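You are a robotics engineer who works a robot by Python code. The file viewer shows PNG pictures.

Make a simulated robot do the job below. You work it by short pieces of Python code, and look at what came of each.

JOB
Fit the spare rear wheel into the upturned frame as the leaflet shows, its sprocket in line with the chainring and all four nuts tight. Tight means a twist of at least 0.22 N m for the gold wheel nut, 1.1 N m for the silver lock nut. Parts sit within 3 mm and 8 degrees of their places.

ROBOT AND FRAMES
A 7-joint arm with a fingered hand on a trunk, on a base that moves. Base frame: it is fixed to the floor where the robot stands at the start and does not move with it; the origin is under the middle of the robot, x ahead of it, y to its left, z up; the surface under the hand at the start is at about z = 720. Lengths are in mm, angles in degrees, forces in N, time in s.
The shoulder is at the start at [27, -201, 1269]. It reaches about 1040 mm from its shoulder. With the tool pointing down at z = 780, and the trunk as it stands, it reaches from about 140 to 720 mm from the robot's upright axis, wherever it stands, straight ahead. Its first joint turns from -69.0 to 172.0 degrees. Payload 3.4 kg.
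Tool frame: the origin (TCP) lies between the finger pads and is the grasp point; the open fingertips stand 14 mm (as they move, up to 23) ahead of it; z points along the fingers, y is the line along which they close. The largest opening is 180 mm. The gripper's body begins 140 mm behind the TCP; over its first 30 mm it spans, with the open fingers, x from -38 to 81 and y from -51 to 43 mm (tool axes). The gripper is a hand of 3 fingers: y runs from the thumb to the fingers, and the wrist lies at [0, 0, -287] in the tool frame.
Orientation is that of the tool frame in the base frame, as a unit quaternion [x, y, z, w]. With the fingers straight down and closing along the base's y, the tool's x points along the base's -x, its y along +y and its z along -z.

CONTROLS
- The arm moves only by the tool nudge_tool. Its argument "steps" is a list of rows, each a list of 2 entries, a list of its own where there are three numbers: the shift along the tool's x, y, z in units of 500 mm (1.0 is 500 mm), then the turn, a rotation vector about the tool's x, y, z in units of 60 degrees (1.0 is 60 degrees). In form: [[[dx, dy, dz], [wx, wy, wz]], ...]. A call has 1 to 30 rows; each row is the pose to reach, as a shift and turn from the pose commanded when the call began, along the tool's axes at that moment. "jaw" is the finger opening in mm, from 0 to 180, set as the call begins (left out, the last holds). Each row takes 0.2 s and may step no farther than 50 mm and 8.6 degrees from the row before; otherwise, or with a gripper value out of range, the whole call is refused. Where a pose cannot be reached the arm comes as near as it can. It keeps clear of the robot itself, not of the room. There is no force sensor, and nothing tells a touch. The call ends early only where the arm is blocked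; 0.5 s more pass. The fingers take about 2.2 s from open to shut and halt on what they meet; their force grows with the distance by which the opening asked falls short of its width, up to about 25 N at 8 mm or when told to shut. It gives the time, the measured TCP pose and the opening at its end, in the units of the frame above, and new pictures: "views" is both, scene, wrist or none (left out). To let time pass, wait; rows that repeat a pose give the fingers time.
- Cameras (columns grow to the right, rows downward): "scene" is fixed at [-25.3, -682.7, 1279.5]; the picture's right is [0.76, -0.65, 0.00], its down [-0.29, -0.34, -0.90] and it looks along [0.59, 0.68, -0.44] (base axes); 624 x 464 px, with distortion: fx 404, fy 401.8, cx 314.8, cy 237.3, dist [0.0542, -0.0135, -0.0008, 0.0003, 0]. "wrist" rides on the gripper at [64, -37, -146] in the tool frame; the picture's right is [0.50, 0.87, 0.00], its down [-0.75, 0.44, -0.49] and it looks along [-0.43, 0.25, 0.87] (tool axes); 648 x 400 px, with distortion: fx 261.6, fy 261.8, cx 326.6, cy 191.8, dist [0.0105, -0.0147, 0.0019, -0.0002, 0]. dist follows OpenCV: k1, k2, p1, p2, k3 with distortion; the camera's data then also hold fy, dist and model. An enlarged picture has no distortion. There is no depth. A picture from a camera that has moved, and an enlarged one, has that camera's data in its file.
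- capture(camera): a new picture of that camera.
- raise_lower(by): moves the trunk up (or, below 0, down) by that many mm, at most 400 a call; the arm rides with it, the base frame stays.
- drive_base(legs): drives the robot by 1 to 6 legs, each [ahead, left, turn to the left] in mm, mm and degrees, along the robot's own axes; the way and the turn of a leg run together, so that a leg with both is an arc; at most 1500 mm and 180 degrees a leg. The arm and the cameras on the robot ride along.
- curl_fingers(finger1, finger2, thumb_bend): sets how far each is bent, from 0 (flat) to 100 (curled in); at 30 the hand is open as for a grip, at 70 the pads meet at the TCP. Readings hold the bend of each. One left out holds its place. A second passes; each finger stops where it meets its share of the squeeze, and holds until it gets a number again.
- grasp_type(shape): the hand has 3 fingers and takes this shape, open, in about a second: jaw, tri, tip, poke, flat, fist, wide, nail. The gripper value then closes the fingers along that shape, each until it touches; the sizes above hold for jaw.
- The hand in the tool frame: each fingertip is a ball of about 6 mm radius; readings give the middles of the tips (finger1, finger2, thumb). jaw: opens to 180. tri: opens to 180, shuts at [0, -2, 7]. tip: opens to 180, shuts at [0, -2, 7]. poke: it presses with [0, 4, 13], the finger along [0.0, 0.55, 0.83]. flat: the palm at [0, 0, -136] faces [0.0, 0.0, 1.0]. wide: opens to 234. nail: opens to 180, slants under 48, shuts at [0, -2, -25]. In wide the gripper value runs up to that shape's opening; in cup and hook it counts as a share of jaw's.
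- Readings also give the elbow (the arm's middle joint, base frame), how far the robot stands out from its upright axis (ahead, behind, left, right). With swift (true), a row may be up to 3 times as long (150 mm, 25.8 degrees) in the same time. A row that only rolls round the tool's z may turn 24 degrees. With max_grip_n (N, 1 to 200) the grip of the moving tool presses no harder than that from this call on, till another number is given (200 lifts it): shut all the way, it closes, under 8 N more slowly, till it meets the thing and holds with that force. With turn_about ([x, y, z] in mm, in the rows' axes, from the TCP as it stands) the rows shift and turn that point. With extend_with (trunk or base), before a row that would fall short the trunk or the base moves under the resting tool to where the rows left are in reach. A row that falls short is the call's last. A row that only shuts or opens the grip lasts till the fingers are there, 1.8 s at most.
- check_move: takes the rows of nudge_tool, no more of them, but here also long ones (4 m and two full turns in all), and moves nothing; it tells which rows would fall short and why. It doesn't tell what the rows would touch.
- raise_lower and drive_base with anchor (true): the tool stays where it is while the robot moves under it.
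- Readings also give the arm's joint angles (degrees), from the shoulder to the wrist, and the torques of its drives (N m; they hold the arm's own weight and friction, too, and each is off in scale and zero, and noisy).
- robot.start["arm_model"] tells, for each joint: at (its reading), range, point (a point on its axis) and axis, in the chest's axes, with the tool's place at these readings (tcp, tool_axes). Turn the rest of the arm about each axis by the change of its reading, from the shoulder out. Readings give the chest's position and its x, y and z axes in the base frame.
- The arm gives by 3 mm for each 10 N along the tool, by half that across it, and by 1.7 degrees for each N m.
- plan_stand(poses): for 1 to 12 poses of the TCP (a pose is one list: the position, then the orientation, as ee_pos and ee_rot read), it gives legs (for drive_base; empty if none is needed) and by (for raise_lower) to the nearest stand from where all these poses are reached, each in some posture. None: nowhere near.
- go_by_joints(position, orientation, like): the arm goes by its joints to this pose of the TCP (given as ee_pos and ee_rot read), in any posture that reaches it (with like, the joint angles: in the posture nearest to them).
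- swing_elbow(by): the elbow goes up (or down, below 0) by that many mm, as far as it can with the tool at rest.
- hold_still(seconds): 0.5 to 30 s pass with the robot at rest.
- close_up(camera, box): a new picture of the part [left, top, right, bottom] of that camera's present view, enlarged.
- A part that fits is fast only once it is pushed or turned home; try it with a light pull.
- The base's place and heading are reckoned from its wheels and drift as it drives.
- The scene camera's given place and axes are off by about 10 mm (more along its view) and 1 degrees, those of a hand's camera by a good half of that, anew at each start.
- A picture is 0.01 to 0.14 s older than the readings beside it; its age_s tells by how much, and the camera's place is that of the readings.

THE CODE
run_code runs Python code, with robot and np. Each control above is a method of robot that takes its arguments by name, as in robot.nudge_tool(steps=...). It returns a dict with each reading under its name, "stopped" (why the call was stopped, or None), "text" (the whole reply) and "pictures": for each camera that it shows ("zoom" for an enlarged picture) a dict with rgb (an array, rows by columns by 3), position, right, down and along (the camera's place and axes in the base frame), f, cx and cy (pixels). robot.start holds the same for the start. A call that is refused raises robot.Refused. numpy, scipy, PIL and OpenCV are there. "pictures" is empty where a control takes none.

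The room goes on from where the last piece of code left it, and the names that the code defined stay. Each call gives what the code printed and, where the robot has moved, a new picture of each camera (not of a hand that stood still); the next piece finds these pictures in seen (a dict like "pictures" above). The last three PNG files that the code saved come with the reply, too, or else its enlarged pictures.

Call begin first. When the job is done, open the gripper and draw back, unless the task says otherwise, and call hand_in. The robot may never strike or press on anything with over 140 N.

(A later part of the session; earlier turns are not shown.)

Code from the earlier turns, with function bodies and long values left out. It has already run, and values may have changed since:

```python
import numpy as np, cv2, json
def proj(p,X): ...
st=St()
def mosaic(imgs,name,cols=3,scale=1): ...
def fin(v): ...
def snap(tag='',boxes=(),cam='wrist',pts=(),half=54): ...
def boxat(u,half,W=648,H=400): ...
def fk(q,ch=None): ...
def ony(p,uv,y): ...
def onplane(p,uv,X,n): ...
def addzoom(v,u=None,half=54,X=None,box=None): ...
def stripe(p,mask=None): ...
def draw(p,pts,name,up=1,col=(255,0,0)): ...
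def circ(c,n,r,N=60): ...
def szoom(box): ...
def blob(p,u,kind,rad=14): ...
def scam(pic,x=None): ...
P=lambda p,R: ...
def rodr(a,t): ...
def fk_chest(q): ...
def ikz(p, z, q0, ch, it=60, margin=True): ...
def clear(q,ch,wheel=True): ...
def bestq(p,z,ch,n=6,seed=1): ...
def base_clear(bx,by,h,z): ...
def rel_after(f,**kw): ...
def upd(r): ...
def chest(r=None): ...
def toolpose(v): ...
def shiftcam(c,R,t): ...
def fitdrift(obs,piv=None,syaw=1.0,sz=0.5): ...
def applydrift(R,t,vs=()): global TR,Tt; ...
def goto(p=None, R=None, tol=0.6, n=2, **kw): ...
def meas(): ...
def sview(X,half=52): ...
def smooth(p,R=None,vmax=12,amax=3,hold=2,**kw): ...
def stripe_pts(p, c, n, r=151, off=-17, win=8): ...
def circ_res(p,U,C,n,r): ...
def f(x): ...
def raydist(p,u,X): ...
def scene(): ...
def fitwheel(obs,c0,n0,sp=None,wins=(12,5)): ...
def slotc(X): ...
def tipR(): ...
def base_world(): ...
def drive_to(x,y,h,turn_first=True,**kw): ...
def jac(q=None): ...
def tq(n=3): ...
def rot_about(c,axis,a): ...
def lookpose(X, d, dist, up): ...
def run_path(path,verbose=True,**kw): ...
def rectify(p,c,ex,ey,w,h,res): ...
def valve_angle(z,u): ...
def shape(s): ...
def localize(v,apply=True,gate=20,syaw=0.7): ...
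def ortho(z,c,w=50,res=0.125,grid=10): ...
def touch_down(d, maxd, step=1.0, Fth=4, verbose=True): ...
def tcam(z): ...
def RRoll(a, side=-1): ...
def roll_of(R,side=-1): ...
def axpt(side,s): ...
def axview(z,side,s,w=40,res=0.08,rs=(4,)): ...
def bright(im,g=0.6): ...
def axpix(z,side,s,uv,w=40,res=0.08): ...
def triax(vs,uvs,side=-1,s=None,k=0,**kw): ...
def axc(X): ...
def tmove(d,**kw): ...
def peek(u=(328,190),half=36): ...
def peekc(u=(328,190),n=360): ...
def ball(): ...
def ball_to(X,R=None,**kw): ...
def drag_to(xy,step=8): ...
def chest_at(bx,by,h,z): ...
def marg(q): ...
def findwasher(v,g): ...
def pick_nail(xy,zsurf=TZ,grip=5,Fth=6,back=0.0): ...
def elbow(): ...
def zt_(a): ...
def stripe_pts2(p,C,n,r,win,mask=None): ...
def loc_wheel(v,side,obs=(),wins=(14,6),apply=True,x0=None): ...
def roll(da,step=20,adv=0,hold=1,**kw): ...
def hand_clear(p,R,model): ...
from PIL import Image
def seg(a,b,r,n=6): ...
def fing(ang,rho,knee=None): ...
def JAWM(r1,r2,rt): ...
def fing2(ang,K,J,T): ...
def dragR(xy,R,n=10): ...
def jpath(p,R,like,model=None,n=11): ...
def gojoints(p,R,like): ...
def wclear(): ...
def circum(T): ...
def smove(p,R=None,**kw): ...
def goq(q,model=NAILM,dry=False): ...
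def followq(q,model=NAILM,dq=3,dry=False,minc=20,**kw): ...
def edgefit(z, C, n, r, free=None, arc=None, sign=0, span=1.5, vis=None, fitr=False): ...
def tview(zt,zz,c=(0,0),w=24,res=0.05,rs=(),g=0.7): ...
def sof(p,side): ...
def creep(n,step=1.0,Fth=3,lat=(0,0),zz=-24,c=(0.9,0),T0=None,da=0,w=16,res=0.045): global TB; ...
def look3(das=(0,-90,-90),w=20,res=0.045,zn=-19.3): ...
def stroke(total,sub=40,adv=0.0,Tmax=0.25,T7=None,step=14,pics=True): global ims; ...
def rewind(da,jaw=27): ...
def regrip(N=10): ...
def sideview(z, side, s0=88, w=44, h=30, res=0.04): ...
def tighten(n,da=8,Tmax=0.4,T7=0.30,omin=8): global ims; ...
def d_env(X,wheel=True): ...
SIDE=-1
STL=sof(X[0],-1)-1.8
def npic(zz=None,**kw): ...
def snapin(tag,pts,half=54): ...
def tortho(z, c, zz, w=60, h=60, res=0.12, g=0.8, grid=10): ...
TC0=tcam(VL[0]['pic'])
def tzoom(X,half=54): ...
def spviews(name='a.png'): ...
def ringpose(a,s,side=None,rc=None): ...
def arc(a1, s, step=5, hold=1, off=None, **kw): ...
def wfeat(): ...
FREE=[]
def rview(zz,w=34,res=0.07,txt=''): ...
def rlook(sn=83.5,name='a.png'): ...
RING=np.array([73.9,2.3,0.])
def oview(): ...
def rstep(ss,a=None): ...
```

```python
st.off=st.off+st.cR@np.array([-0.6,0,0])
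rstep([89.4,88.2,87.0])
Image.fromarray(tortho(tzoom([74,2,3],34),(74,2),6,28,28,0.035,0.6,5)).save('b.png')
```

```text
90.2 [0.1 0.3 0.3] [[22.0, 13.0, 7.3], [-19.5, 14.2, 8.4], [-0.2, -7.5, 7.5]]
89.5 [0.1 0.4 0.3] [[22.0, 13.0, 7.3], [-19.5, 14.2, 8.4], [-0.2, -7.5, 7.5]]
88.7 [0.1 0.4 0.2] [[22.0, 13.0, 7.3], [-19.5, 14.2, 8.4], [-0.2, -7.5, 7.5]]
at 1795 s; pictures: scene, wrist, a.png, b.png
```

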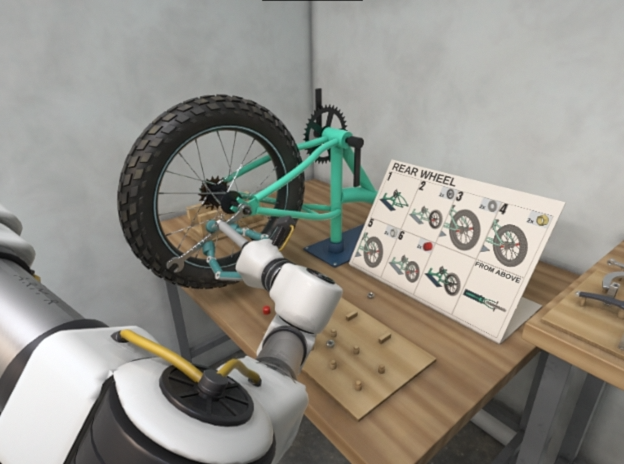

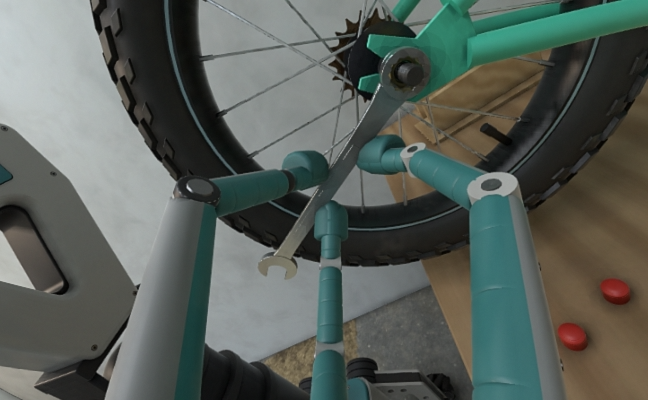

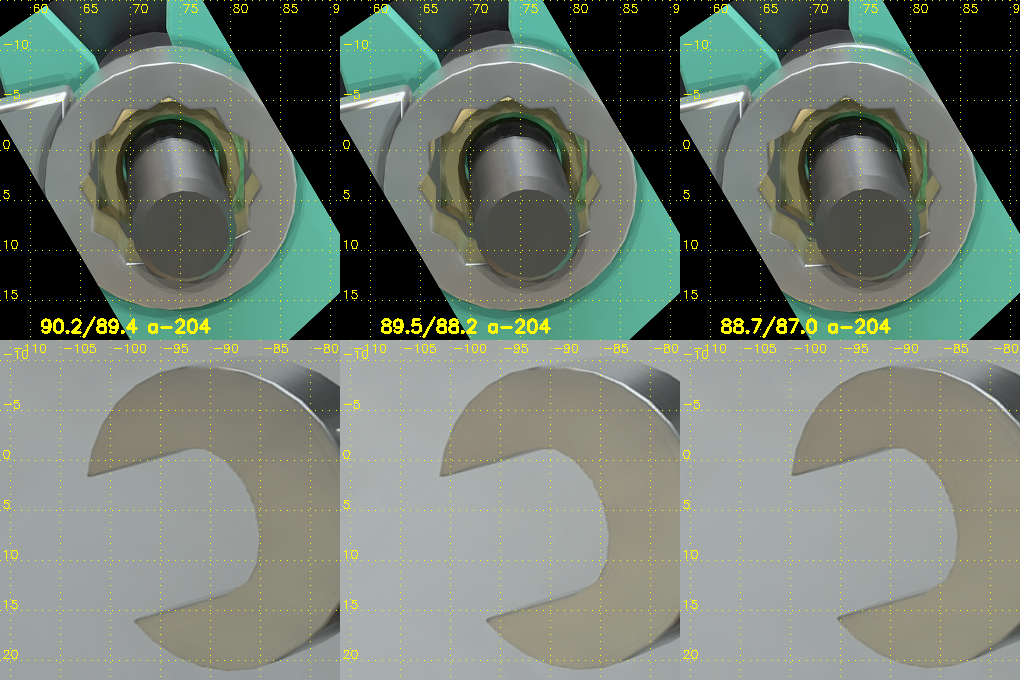

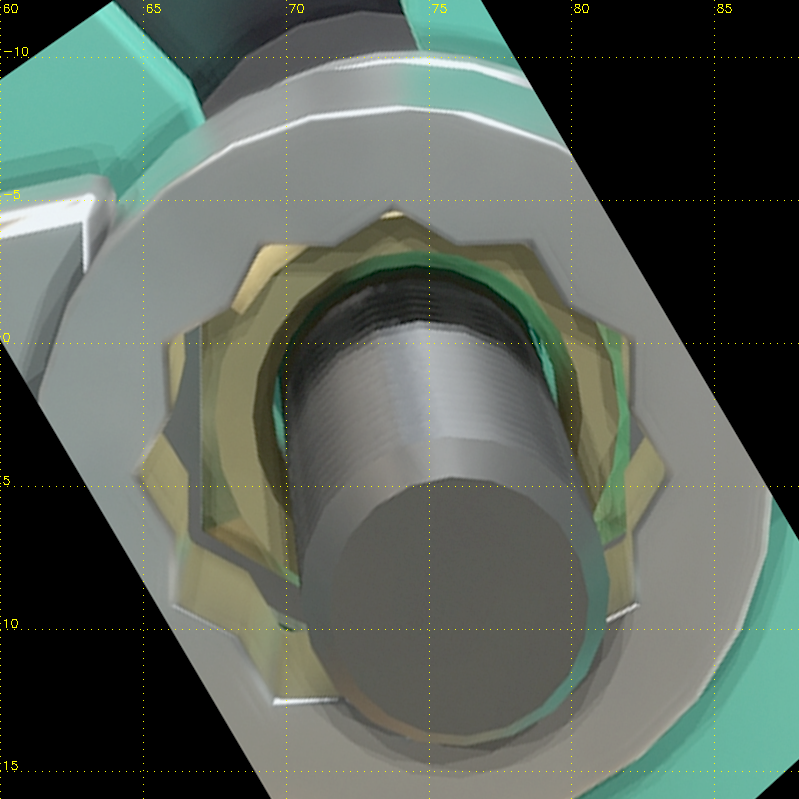

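```python
st.off=st.off+st.cR@np.array([0.35,-0.35,0])
def rwig(As,s=None):
    A=[];B=[]
    for a in As:
        arc(a,st.s if s is None else s,hold=1); sm=sof(st.p,SIDE); T=np.array(st.r['joint torques'])
        A.append(rview(5,26,0.09,'%.1f a%.1f'%(sm,st.a))); B.append(cv2.resize(oview(),A[-1].shape[1::-1])); print(round(sm,1),T[4:].round(2))
    mosaic(A+B,'a.png',len(A),1)
rwig([-203.5,-201.5,-205.5,-202.5,-203.5])
```

```text
88.5 [0.  0.5 0.4]
87.8 [0.1 0.5 0.3]
87.8 [0.  0.4 0.3]
86.9 [0.2 0.5 0.3]
87.9 [0.2 0.5 0.3]
at 1798 s; pictures: scene, wrist, a.png
```

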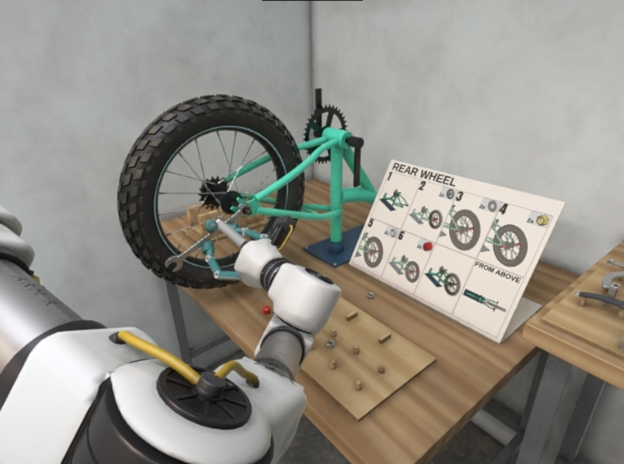

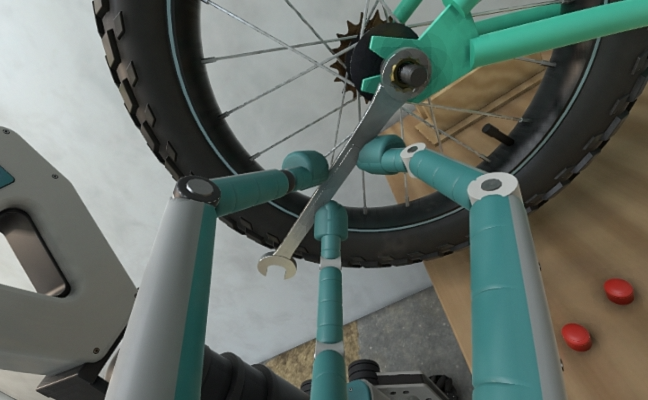

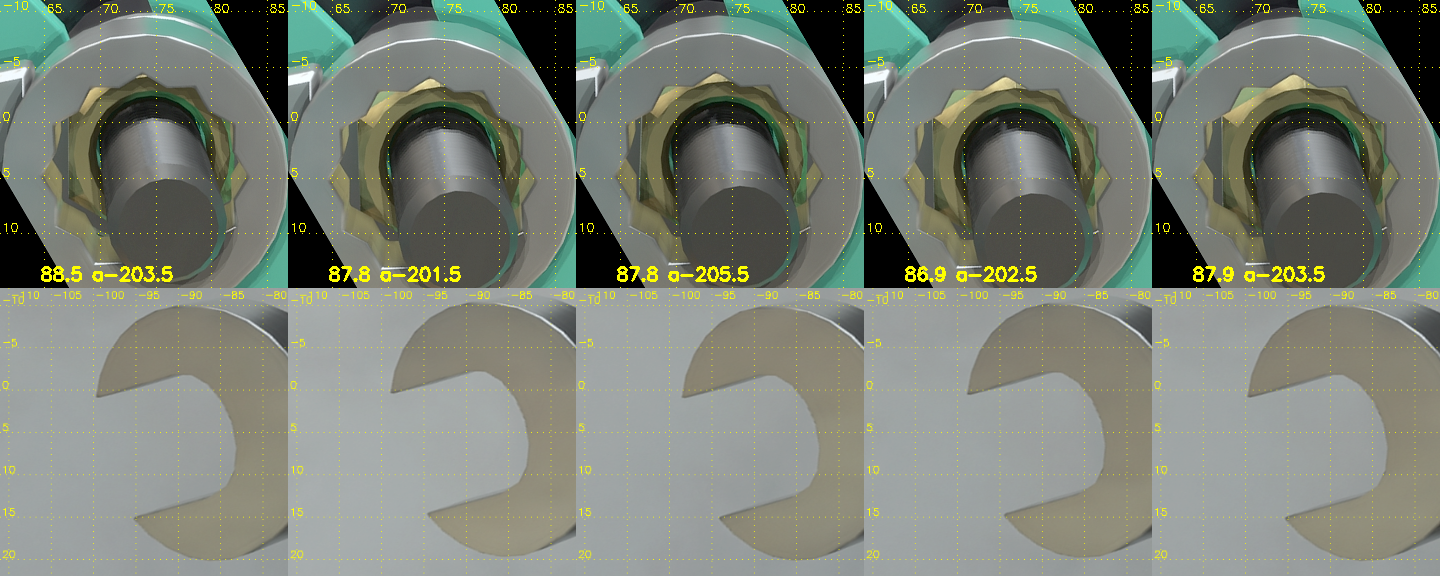

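```python
st.off=st.off+st.cR@np.array([0.5,0.2,0])
rwig([-203.5,-202,-204.5,-176,-173.5],88)
```

```text
88.5 [0.1 0.4 0.3]
88.1 [0.  0.4 0.3]
88.9 [0.2 0.4 0.3]
88.3 [0.2 0.5 0.4]
88.7 [0.1 0.5 0.3]
at 1802 s; pictures: scene, wrist, a.png
```

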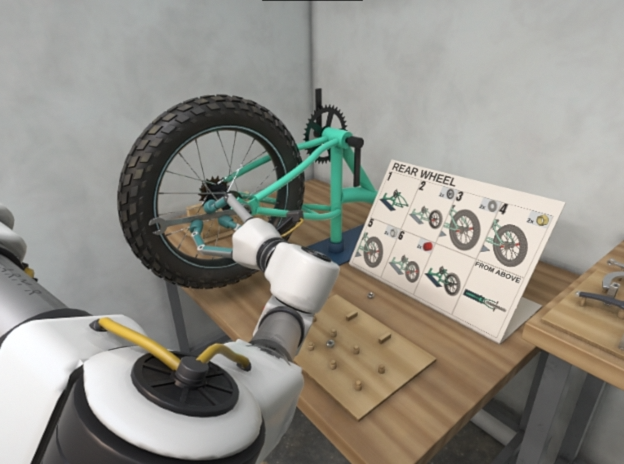

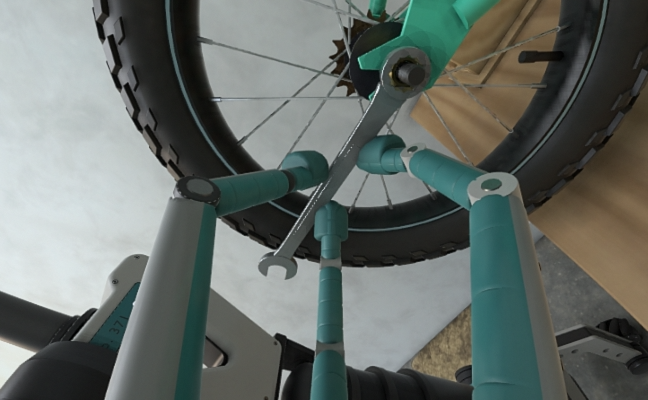

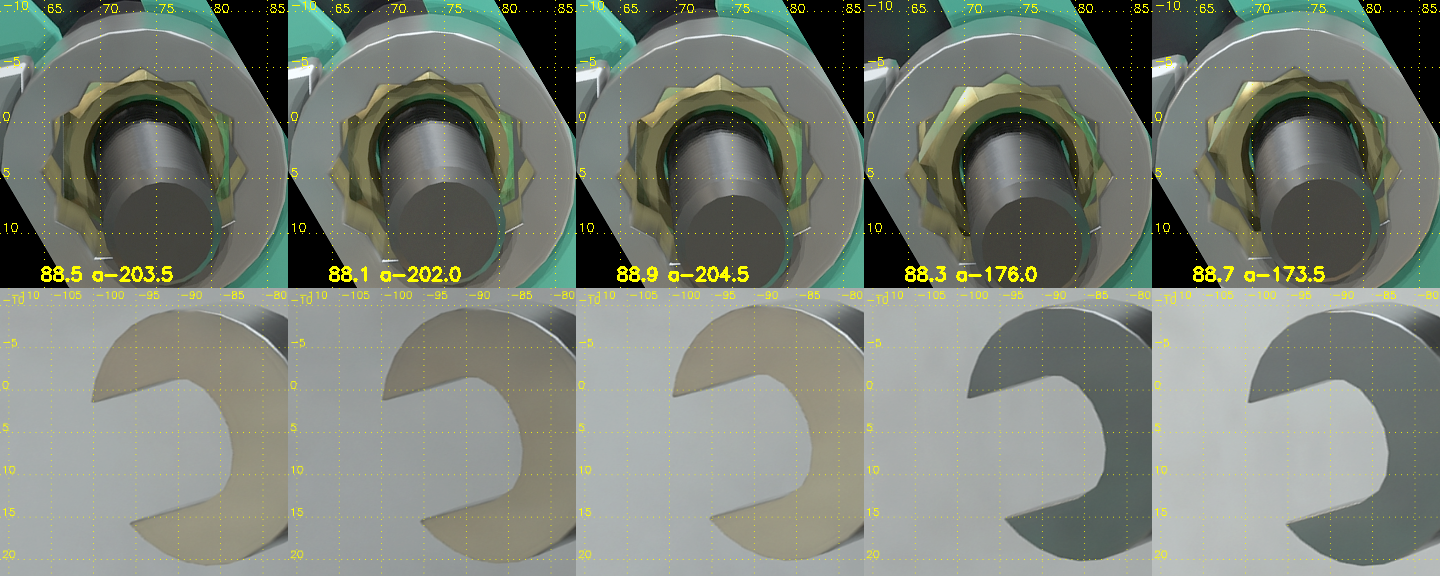

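```python
rs=np.random.RandomState(1); A=[];B=[]
for k in range(4):
    path=[]
    for i in range(14):
        t=(k*14+i); p,R=ringpose(-173.5+2.0*np.sin(t*0.9),87.7); r_=0.25+0.012*t
        path.append((p+st.off+R@np.array([r_*np.cos(t*1.3),r_*np.sin(t*1.3),0]),R))
    p,R=ringpose(-173.5,87.7); path+=[(p+st.off,R)]*2
    run_path(path,verbose=False); A.append(rview(5,26,0.08,'%.1f'%sof(st.p,-1))); B.append(cv2.resize(oview(),A[-1].shape[1::-1]))
st.s=87.7; mosaic(A+B,'a.png',4,1)
```

```text
at 1816 s; pictures: scene, wrist, a.png
```

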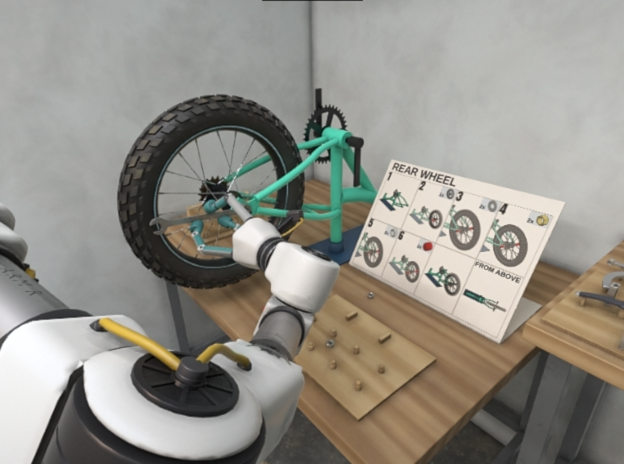

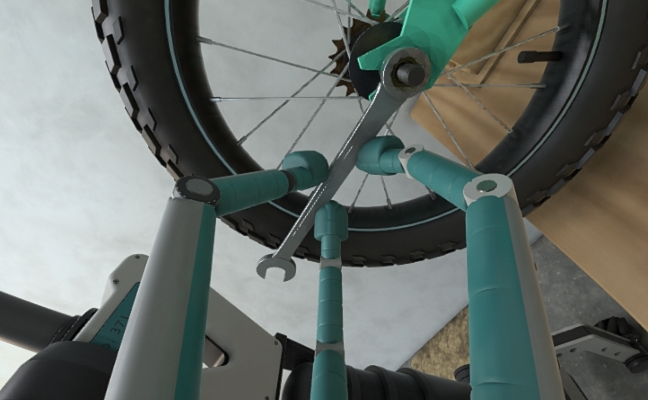

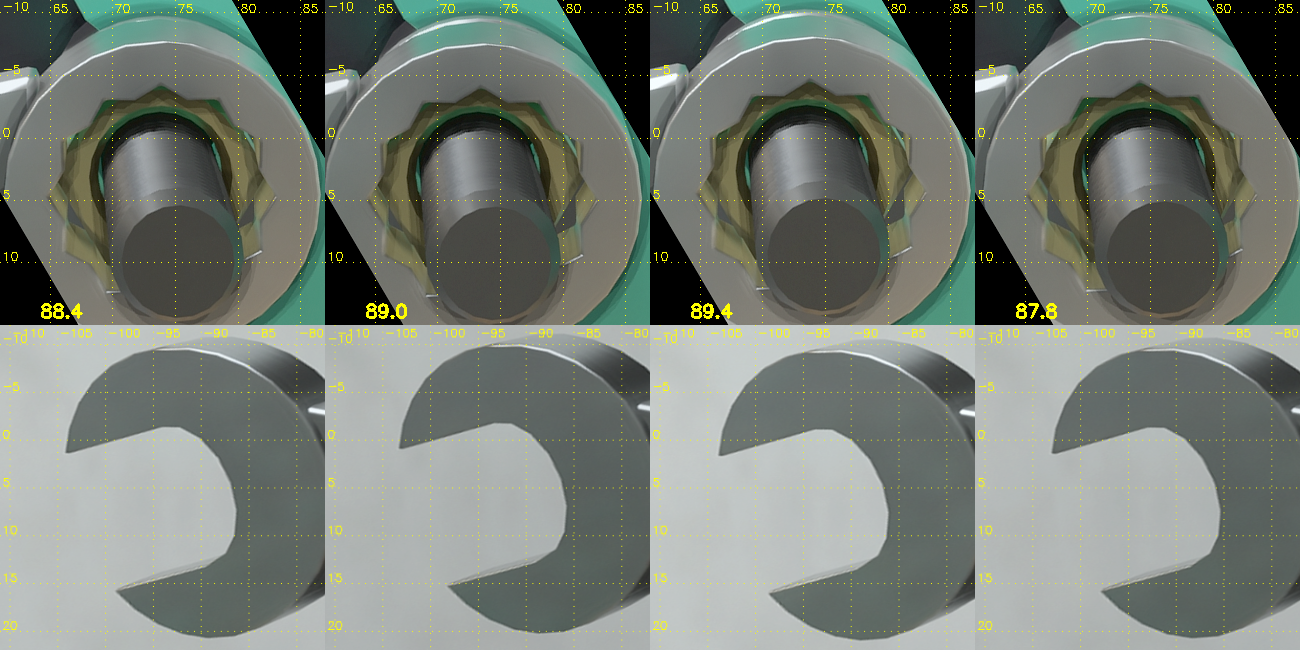

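```python
def dither(s0,s1,a,n=10,r=0.35,da=1.2):
    path=[]
    for t in range(n):
        p,R=ringpose(a+da*np.sin(t*0.9),s0+(s1-s0)*min(1,(t+1)/(n-2)))
        path.append((p+st.off+R@np.array([r*np.cos(t*1.3),r*np.sin(t*1.3),0]),R))
    p,R=ringpose(a,s1); path+=[(p+st.off,R)]*2
    run_path(path,verbose=False); st.s=s1; st.a=a
A=[];B=[]
for s1 in (86.2,84.7,83.2,82):
    dither(st.s,s1,-173.5); A.append(rview(5,26,0.08,'%.1f'%sof(st.p,-1))); B.append(cv2.resize(oview(),A[-1].shape[1::-1])); print(np.round(st.r['joint torques'][4:],2))
mosaic(A+B,'a.png',4,1); Image.fromarray(sview(axpt(-1,82),20)['rgb']).save('b.png')
```

```text
[0.2 0.4 0.3]
[0.2 0.5 0.3]
[0.  0.3 0.3]
[0.2 0.4 0.3]
at 1826 s; pictures: scene, wrist, a.png, b.png
```

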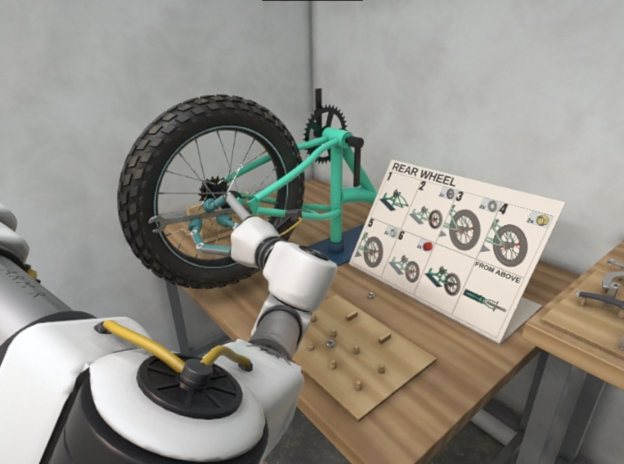

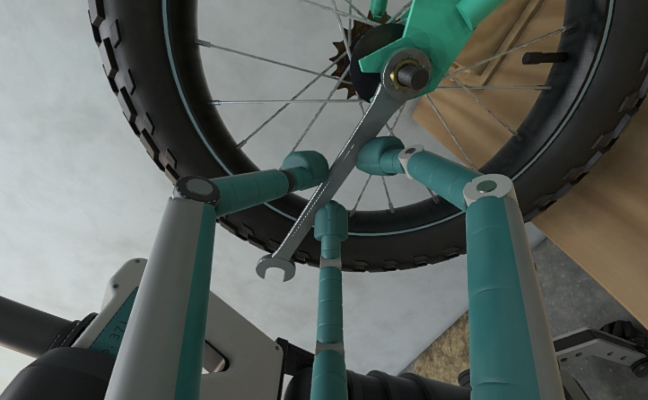

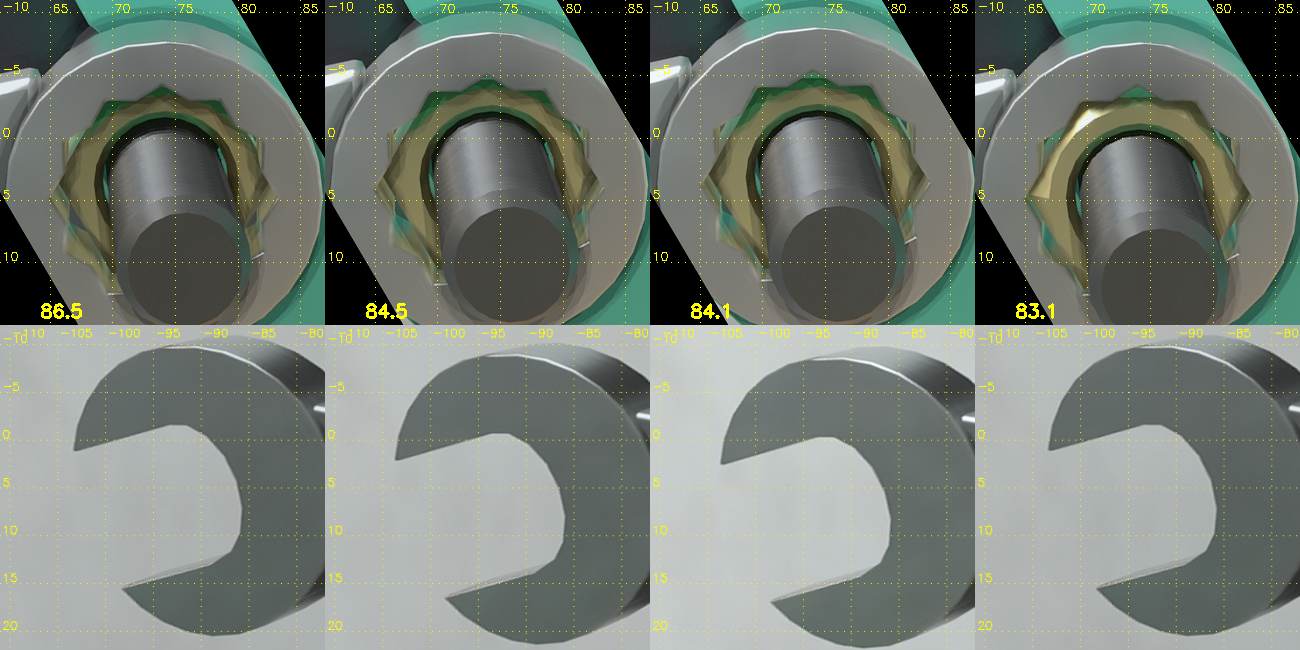

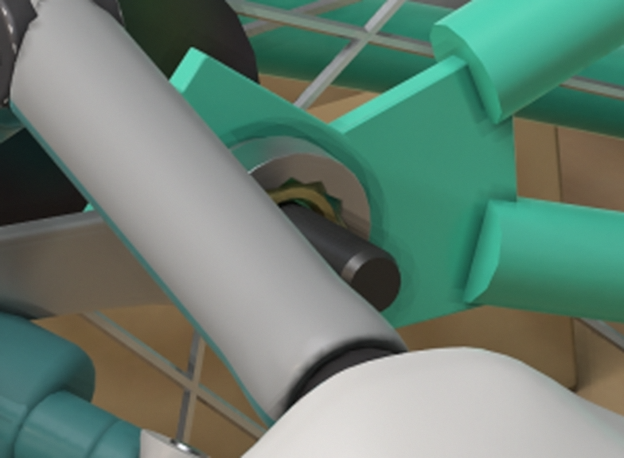

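```python
def basefit(FREE):
    a=np.radians([f['a'] for f in FREE]); X=np.c_[np.ones(len(a)),np.cos(a),np.sin(a)]; Y=np.array([f['T'][4:] for f in FREE])
    C=np.linalg.lstsq(np.r_[X,[[0,0.3,0],[0,0,0.3]]],np.r_[Y,np.zeros((2,3))],rcond=None)[0]; print('base res',(Y-X@C).std(0).round(3)); return C
BC=basefit(FREE)
def twist(n=3):
    T=tq(n)[4:]-np.array([1,np.cos(np.radians(st.a)),np.sin(np.radians(st.a))])@BC
    pp,RR,pts,axs=fk(st.q,chest()); r=(pp+RR[:,2]*7-pts[5])/1000
    A=np.array([[axs[j]@np.cross(r,RR[:,0]),axs[j]@np.cross(r,RR[:,1]),axs[j]@RR[:,2]] for j in (4,5,6)])
    Fx,Fy,M=np.linalg.solve(A,T); return M-RING[0]/1000*Fy+RING[1]/1000*Fx,Fx,Fy,M
def turn(a1,da=10,Tmax=0.42,n=3):
    A=[];B=[]; out=[]
    while st.a<a1-0.1:
        arc(min(a1,st.a+da),st.s,step=3,hold=1); t=twist(n); out.append((round(st.a,1),*[round(float(x),2) for x in t]))
        A.append(rview(5,30,0.1,'a%.0f T%.2f'%(st.a,t[0]))); B.append(cv2.resize(tortho(tzoom([0,2,4]),(0,2),3.5,56,56,0.15),A[-1].shape[1::-1]))
        if t[0]>Tmax or st.fail: break
    print('a T Fx Fy M7'); [print(o) for o in out]; print(st.r['fingertips'],(st.p-st.cp).round(1))
    k=np.unique(np.linspace(0,len(A)-1,min(4,len(A))).round().astype(int)); mosaic([A[i] for i in k]+[B[i] for i in k],'a.png',len(k),1); return out
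arc(st.a,82.7); print(twist())
o=turn(-113.5,10,0.42)
```

```text
base res [0. 0. 0.]
(np.float64(-0.059752903237584726), np.float64(-0.5509328029881986), np.float64(0.3716439741872739), np.float64(-0.031021268098272322))
a T Fx Fy M7
(-163.5, 0.1, -0.18, -1.49, -0.01)
(-153.5, 0.12, 1.03, -1.73, -0.01)
(-143.5, 0.16, 0.27, -2.21, -0.0)
(-133.5, 0.16, -0.62, -1.85, 0.03)
(-123.5, 0.21, -0.07, -2.75, 0.0)
(-113.5, 0.23, -0.08, -2.78, 0.03)
[[21.4, 14.3, 8.8], [-20.5, 15.1, 7.8], [0.1, -5.7, 6.2]] [-1.1 -0.2 -2.4]
at 1842 s; pictures: scene, wrist, a.png
```

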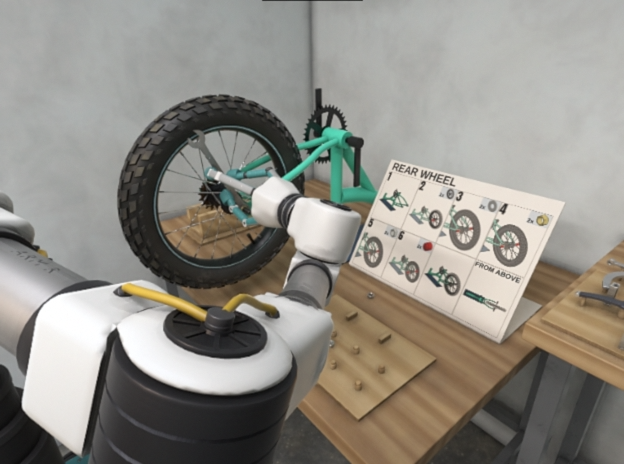

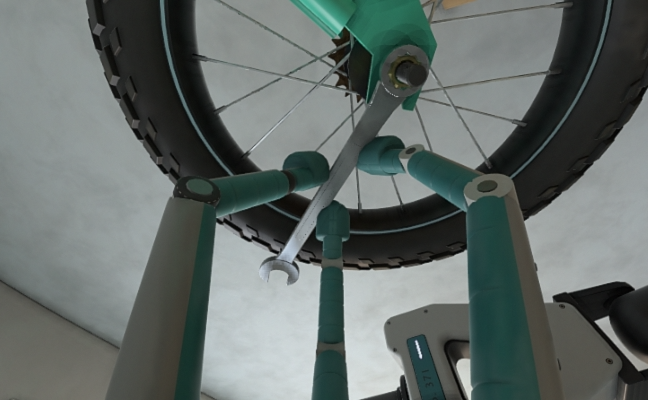

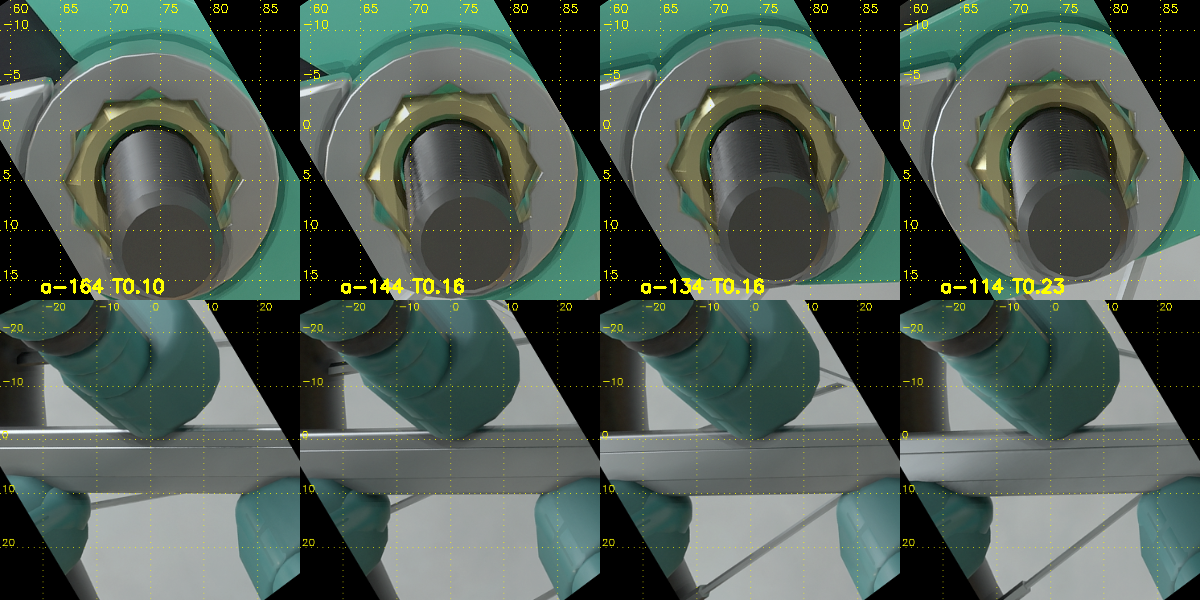

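```python
o=turn(-63.5,10,0.40)
```

```text
a T Fx Fy M7
(-103.5, 0.19, -0.26, -2.48, 0.0)
(-93.5, 0.24, -0.95, -2.92, 0.03)
(-83.5, 0.25, -1.76, -2.89, 0.04)
(-73.5, 0.27, -1.53, -3.25, 0.03)
(-63.5, 0.25, 0.57, -3.17, 0.02)
[[21.4, 14.3, 8.8], [-18.5, 14.9, 8.3], [0.1, -5.7, 6.2]] [-0.1 -2.7  0.6]
at 1853 s; pictures: scene, wrist, a.png
```

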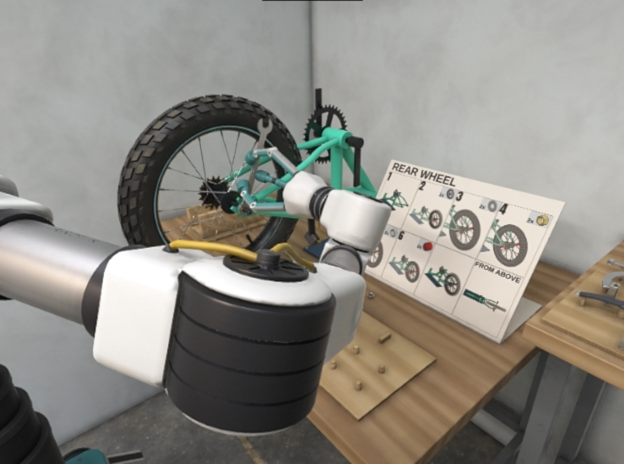

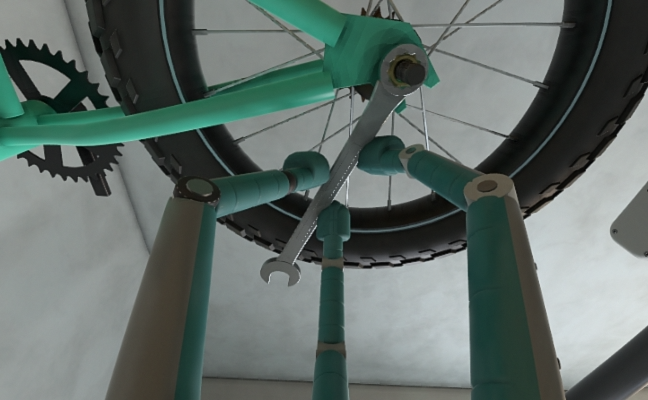

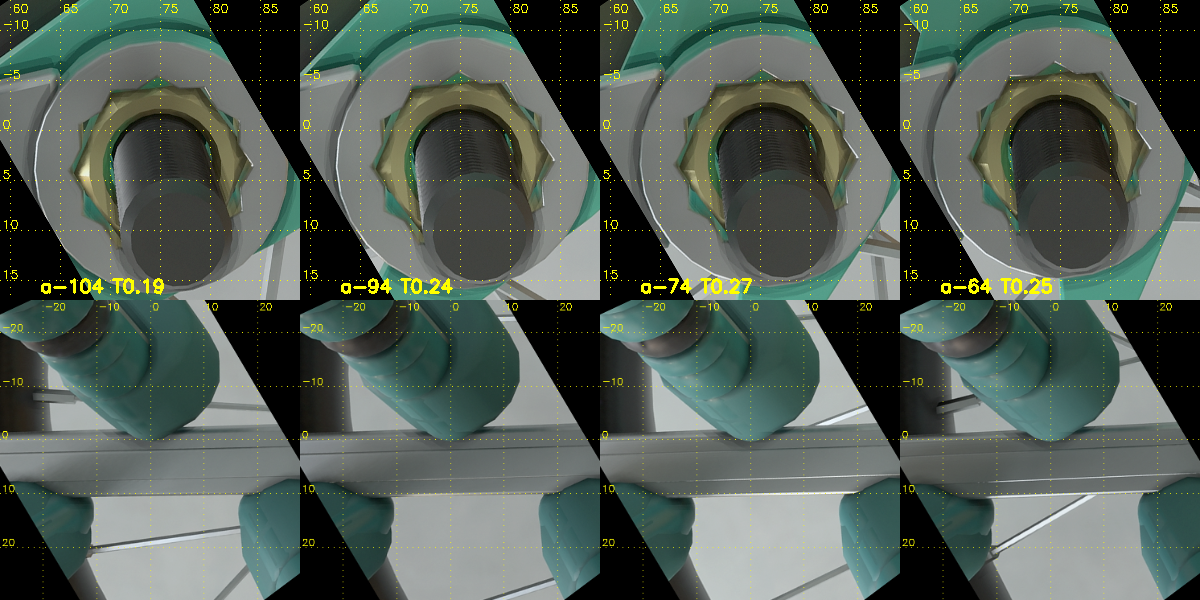

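```python
arc(-66.5,st.s,hold=1); dither(st.s,90,-66.5,n=8); dither(90,97,-66.5,n=5); spviews('b.png')
arc(-186.5,97,step=7,hold=2); rlook()
```

```text
s 97.3 [-0.5 -1.1  0.2]
at 1862 s; pictures: scene, wrist, b.png, a.png
```

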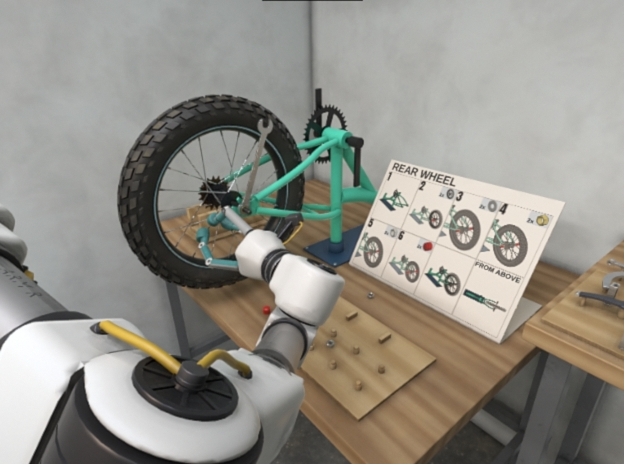

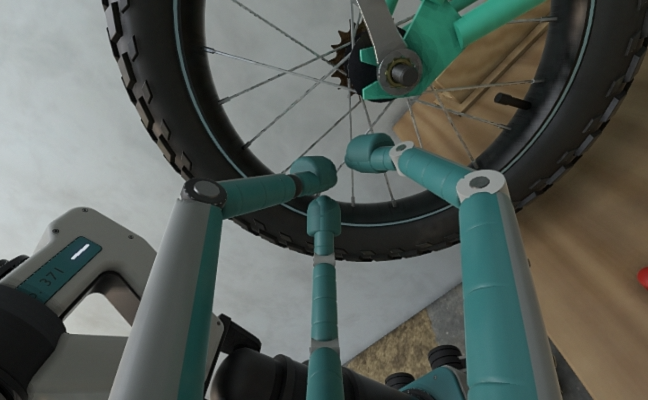

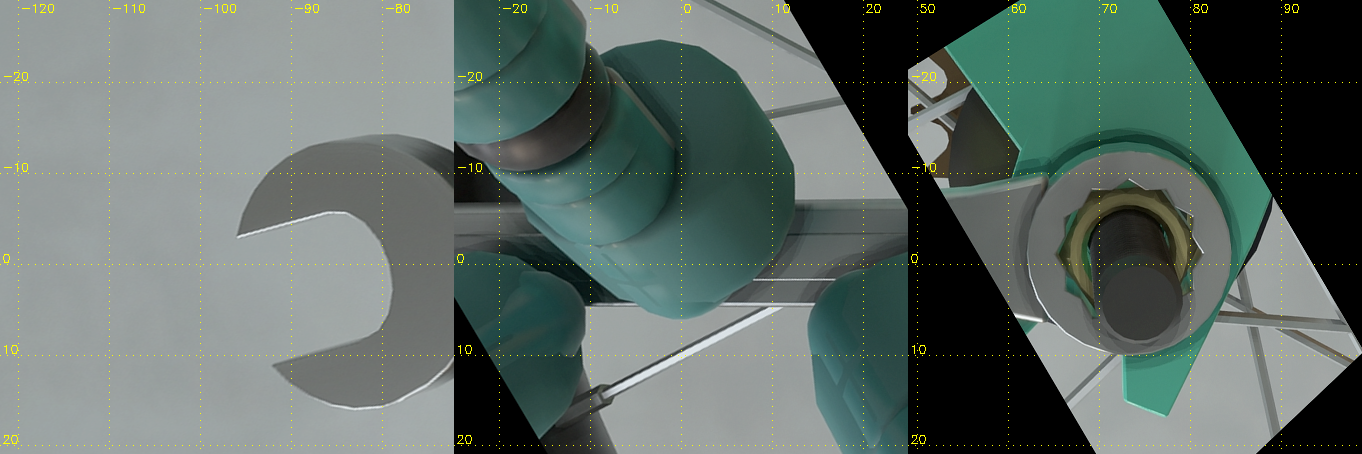

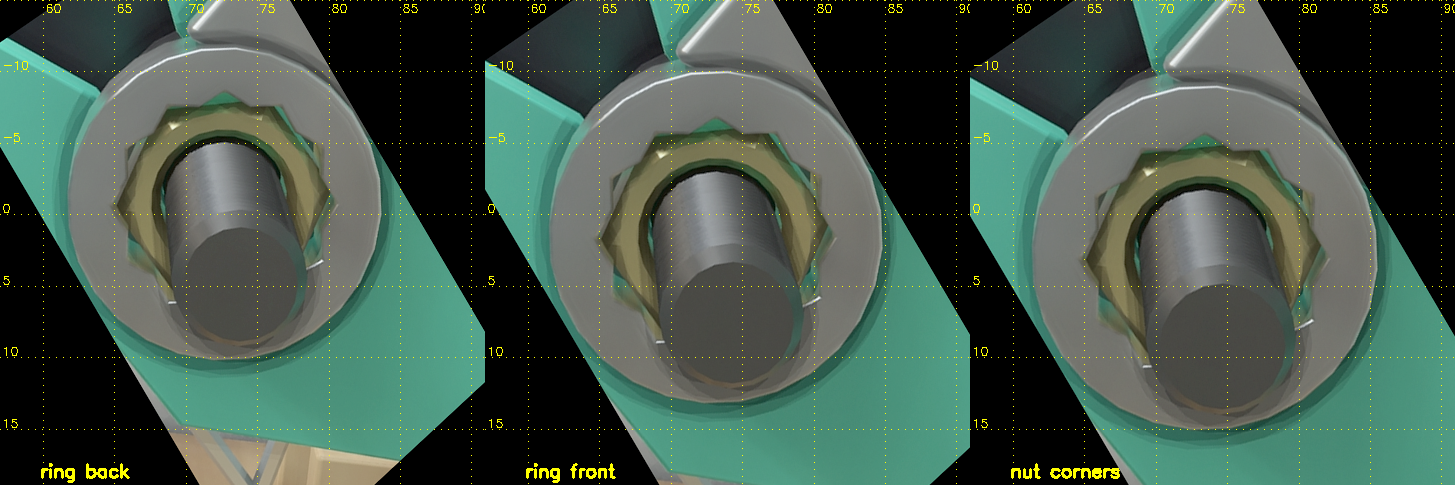

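```python
upd(robot.curl_fingers(finger1=62,finger2=62,thumb_bend=59))
arc(-186.5,112,hold=0); arc(-66.5,112,step=8,hold=2)
v1=snap('hs1',boxes=[boxat(proj(TC0,X),54) for X in ([-94,3,30],[0,3,30],[74,3,30])])
sc=[sview(X,20) for X in (st.p+st.R@[-94,3,30],st.p+st.R@[0,3,30])]
def tor(z,c,zz,**k): return tortho(z,c,zz,**k)
mosaic([tortho(v1['z'][0],(-97,3),26,w=50,h=50,res=0.11),tortho(v1['z'][1],(0,3),26,w=50,h=50,res=0.11),tortho(v1['z'][2],(74,3),25,w=50,h=50,res=0.11)],'a.png',3,1)
print(sof(v1['tp'],-1),st.r['fingertips']); mosaic([s_['rgb'] for s_ in sc],'b.png',2,1)
```

```text
111.41238068705107 [[22.7, 12.0, 6.8], [-21.0, 11.9, 7.4], [-0.8, -31.4, 7.2]]
at 1868 s; pictures: scene, wrist, a.png, b.png
```

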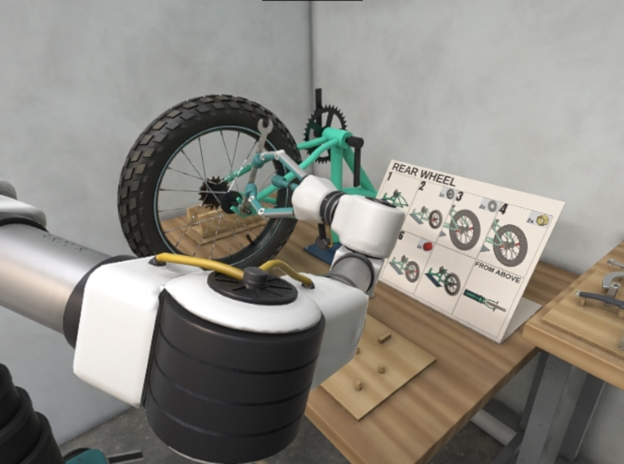

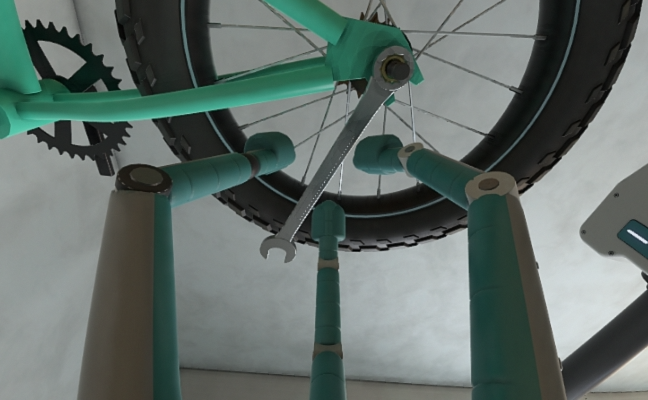

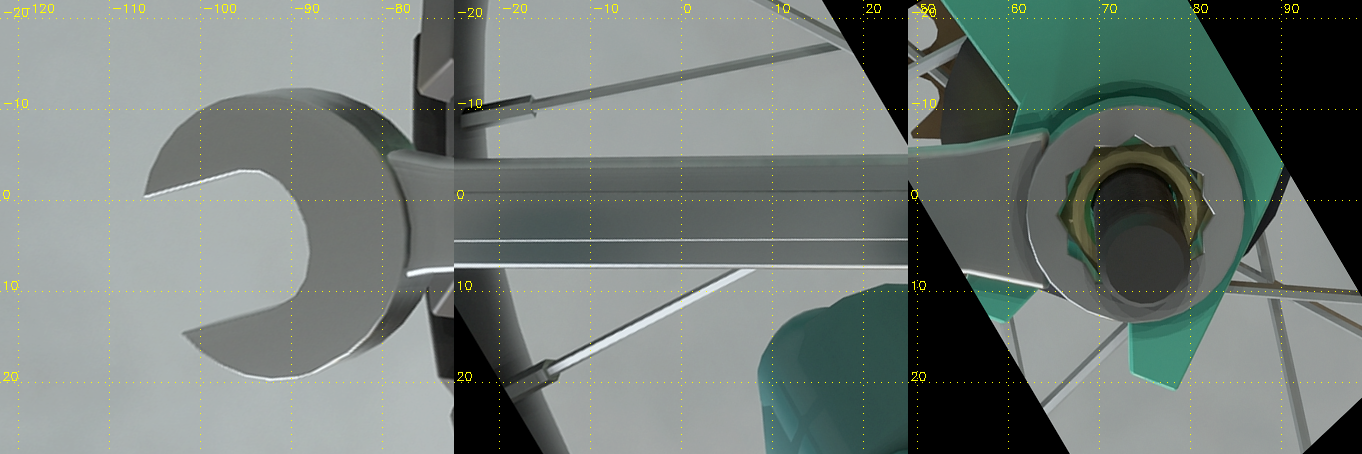

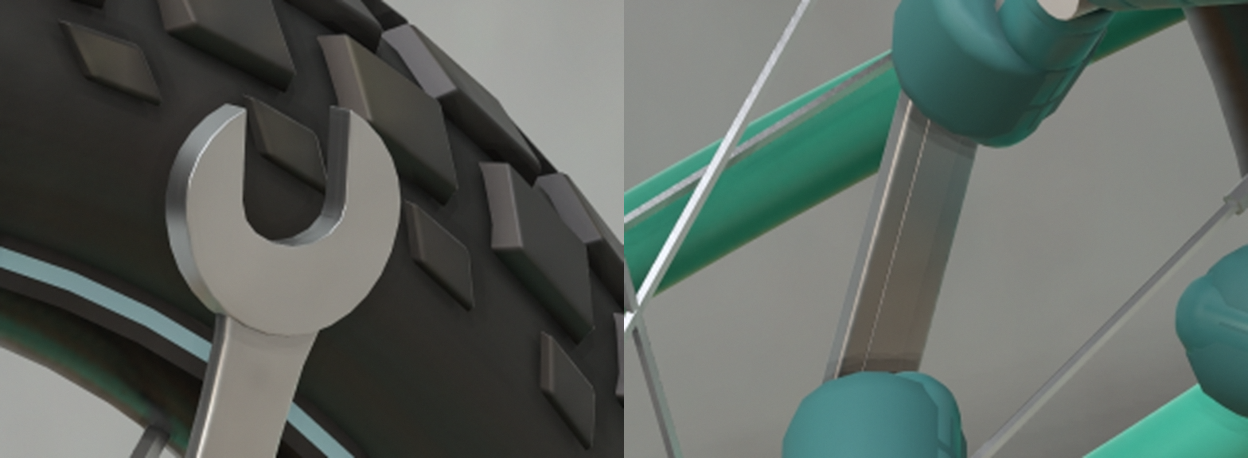

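```python
import inspect
print(st.p, st.q, st.a, st.s, st.off, SIDE, STL)
print({k:v for k,v in st.r.items() if k not in ('text','pictures')})
w=robot.capture(camera='wrist')['pictures']['wrist']; s=robot.capture(camera='scene')['pictures']['scene']
from PIL import Image
Image.fromarray(cv2.resize(bright(w['rgb'],0.8),None,fx=1.6,fy=1.6)).save('b.png'); Image.fromarray(cv2.resize(s['rgb'],None,fx=1.6,fy=1.6)).save('c.png')
zz=sof(st.p,SIDE)-84
mosaic([tortho(tzoom([-97,0,zz]),(-97,0),zz,50,50,0.11),tortho(tzoom([0,0,zz]),(0,0),zz,50,50,0.11),tortho(tzoom([74,0,zz]),(74,0),zz,50,50,0.11)],'a.png',3,1)
```

```text
[ 384.6  -41.7 1037.5] [  86.2   70.5 -100.8  104.     4.3   56.5   -0.3] -66.5 112 [-0.9  0.   1.5] -1 104.23181770580292
{'stopped': None, 'time_s': 1867.9, 'ee_pos': [378.9, -41.1, 1037.5], 'ee_rot': [-0.381, 0.594, 0.588, 0.395], 'opening': 33.4, 'shape': 'fingers', 'bend': [62.0, 62.0, 58.0], 'fingertips': [[22.7, 12.0, 6.8], [-21.0, 11.9, 7.4], [-0.8, -31.4, 7.2]], 'joint angles': [86.2, 70.5, -100.8, 104.0, 4.3, 56.5, -0.3], 'joint torques': [16.74, 0.78, 8.92, -1.49, 0.18, 0.04, 0.36], 'elbow': [50.9, -484.1, 1106.8], "joints allow a turn about the tool's z of": [190.0, -220.0], 'trunk travel left (down, up)': [-245.0, 297.0], 'robot x, y, heading': [-149.4, 72.0, -0.9], 'stands out': [609.0, 290.0, 264.0, 633.0], 'chest position': [-111.8, 63.9, 1141.4], 'chest axes': [[0.9915, -0.0138, -0.1293], [0.0146, 0.9999, 0.0055], [0.1293, -0.0073, 0.9916]]}
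at 1868 s; pictures: b.png, c.png, a.png
```

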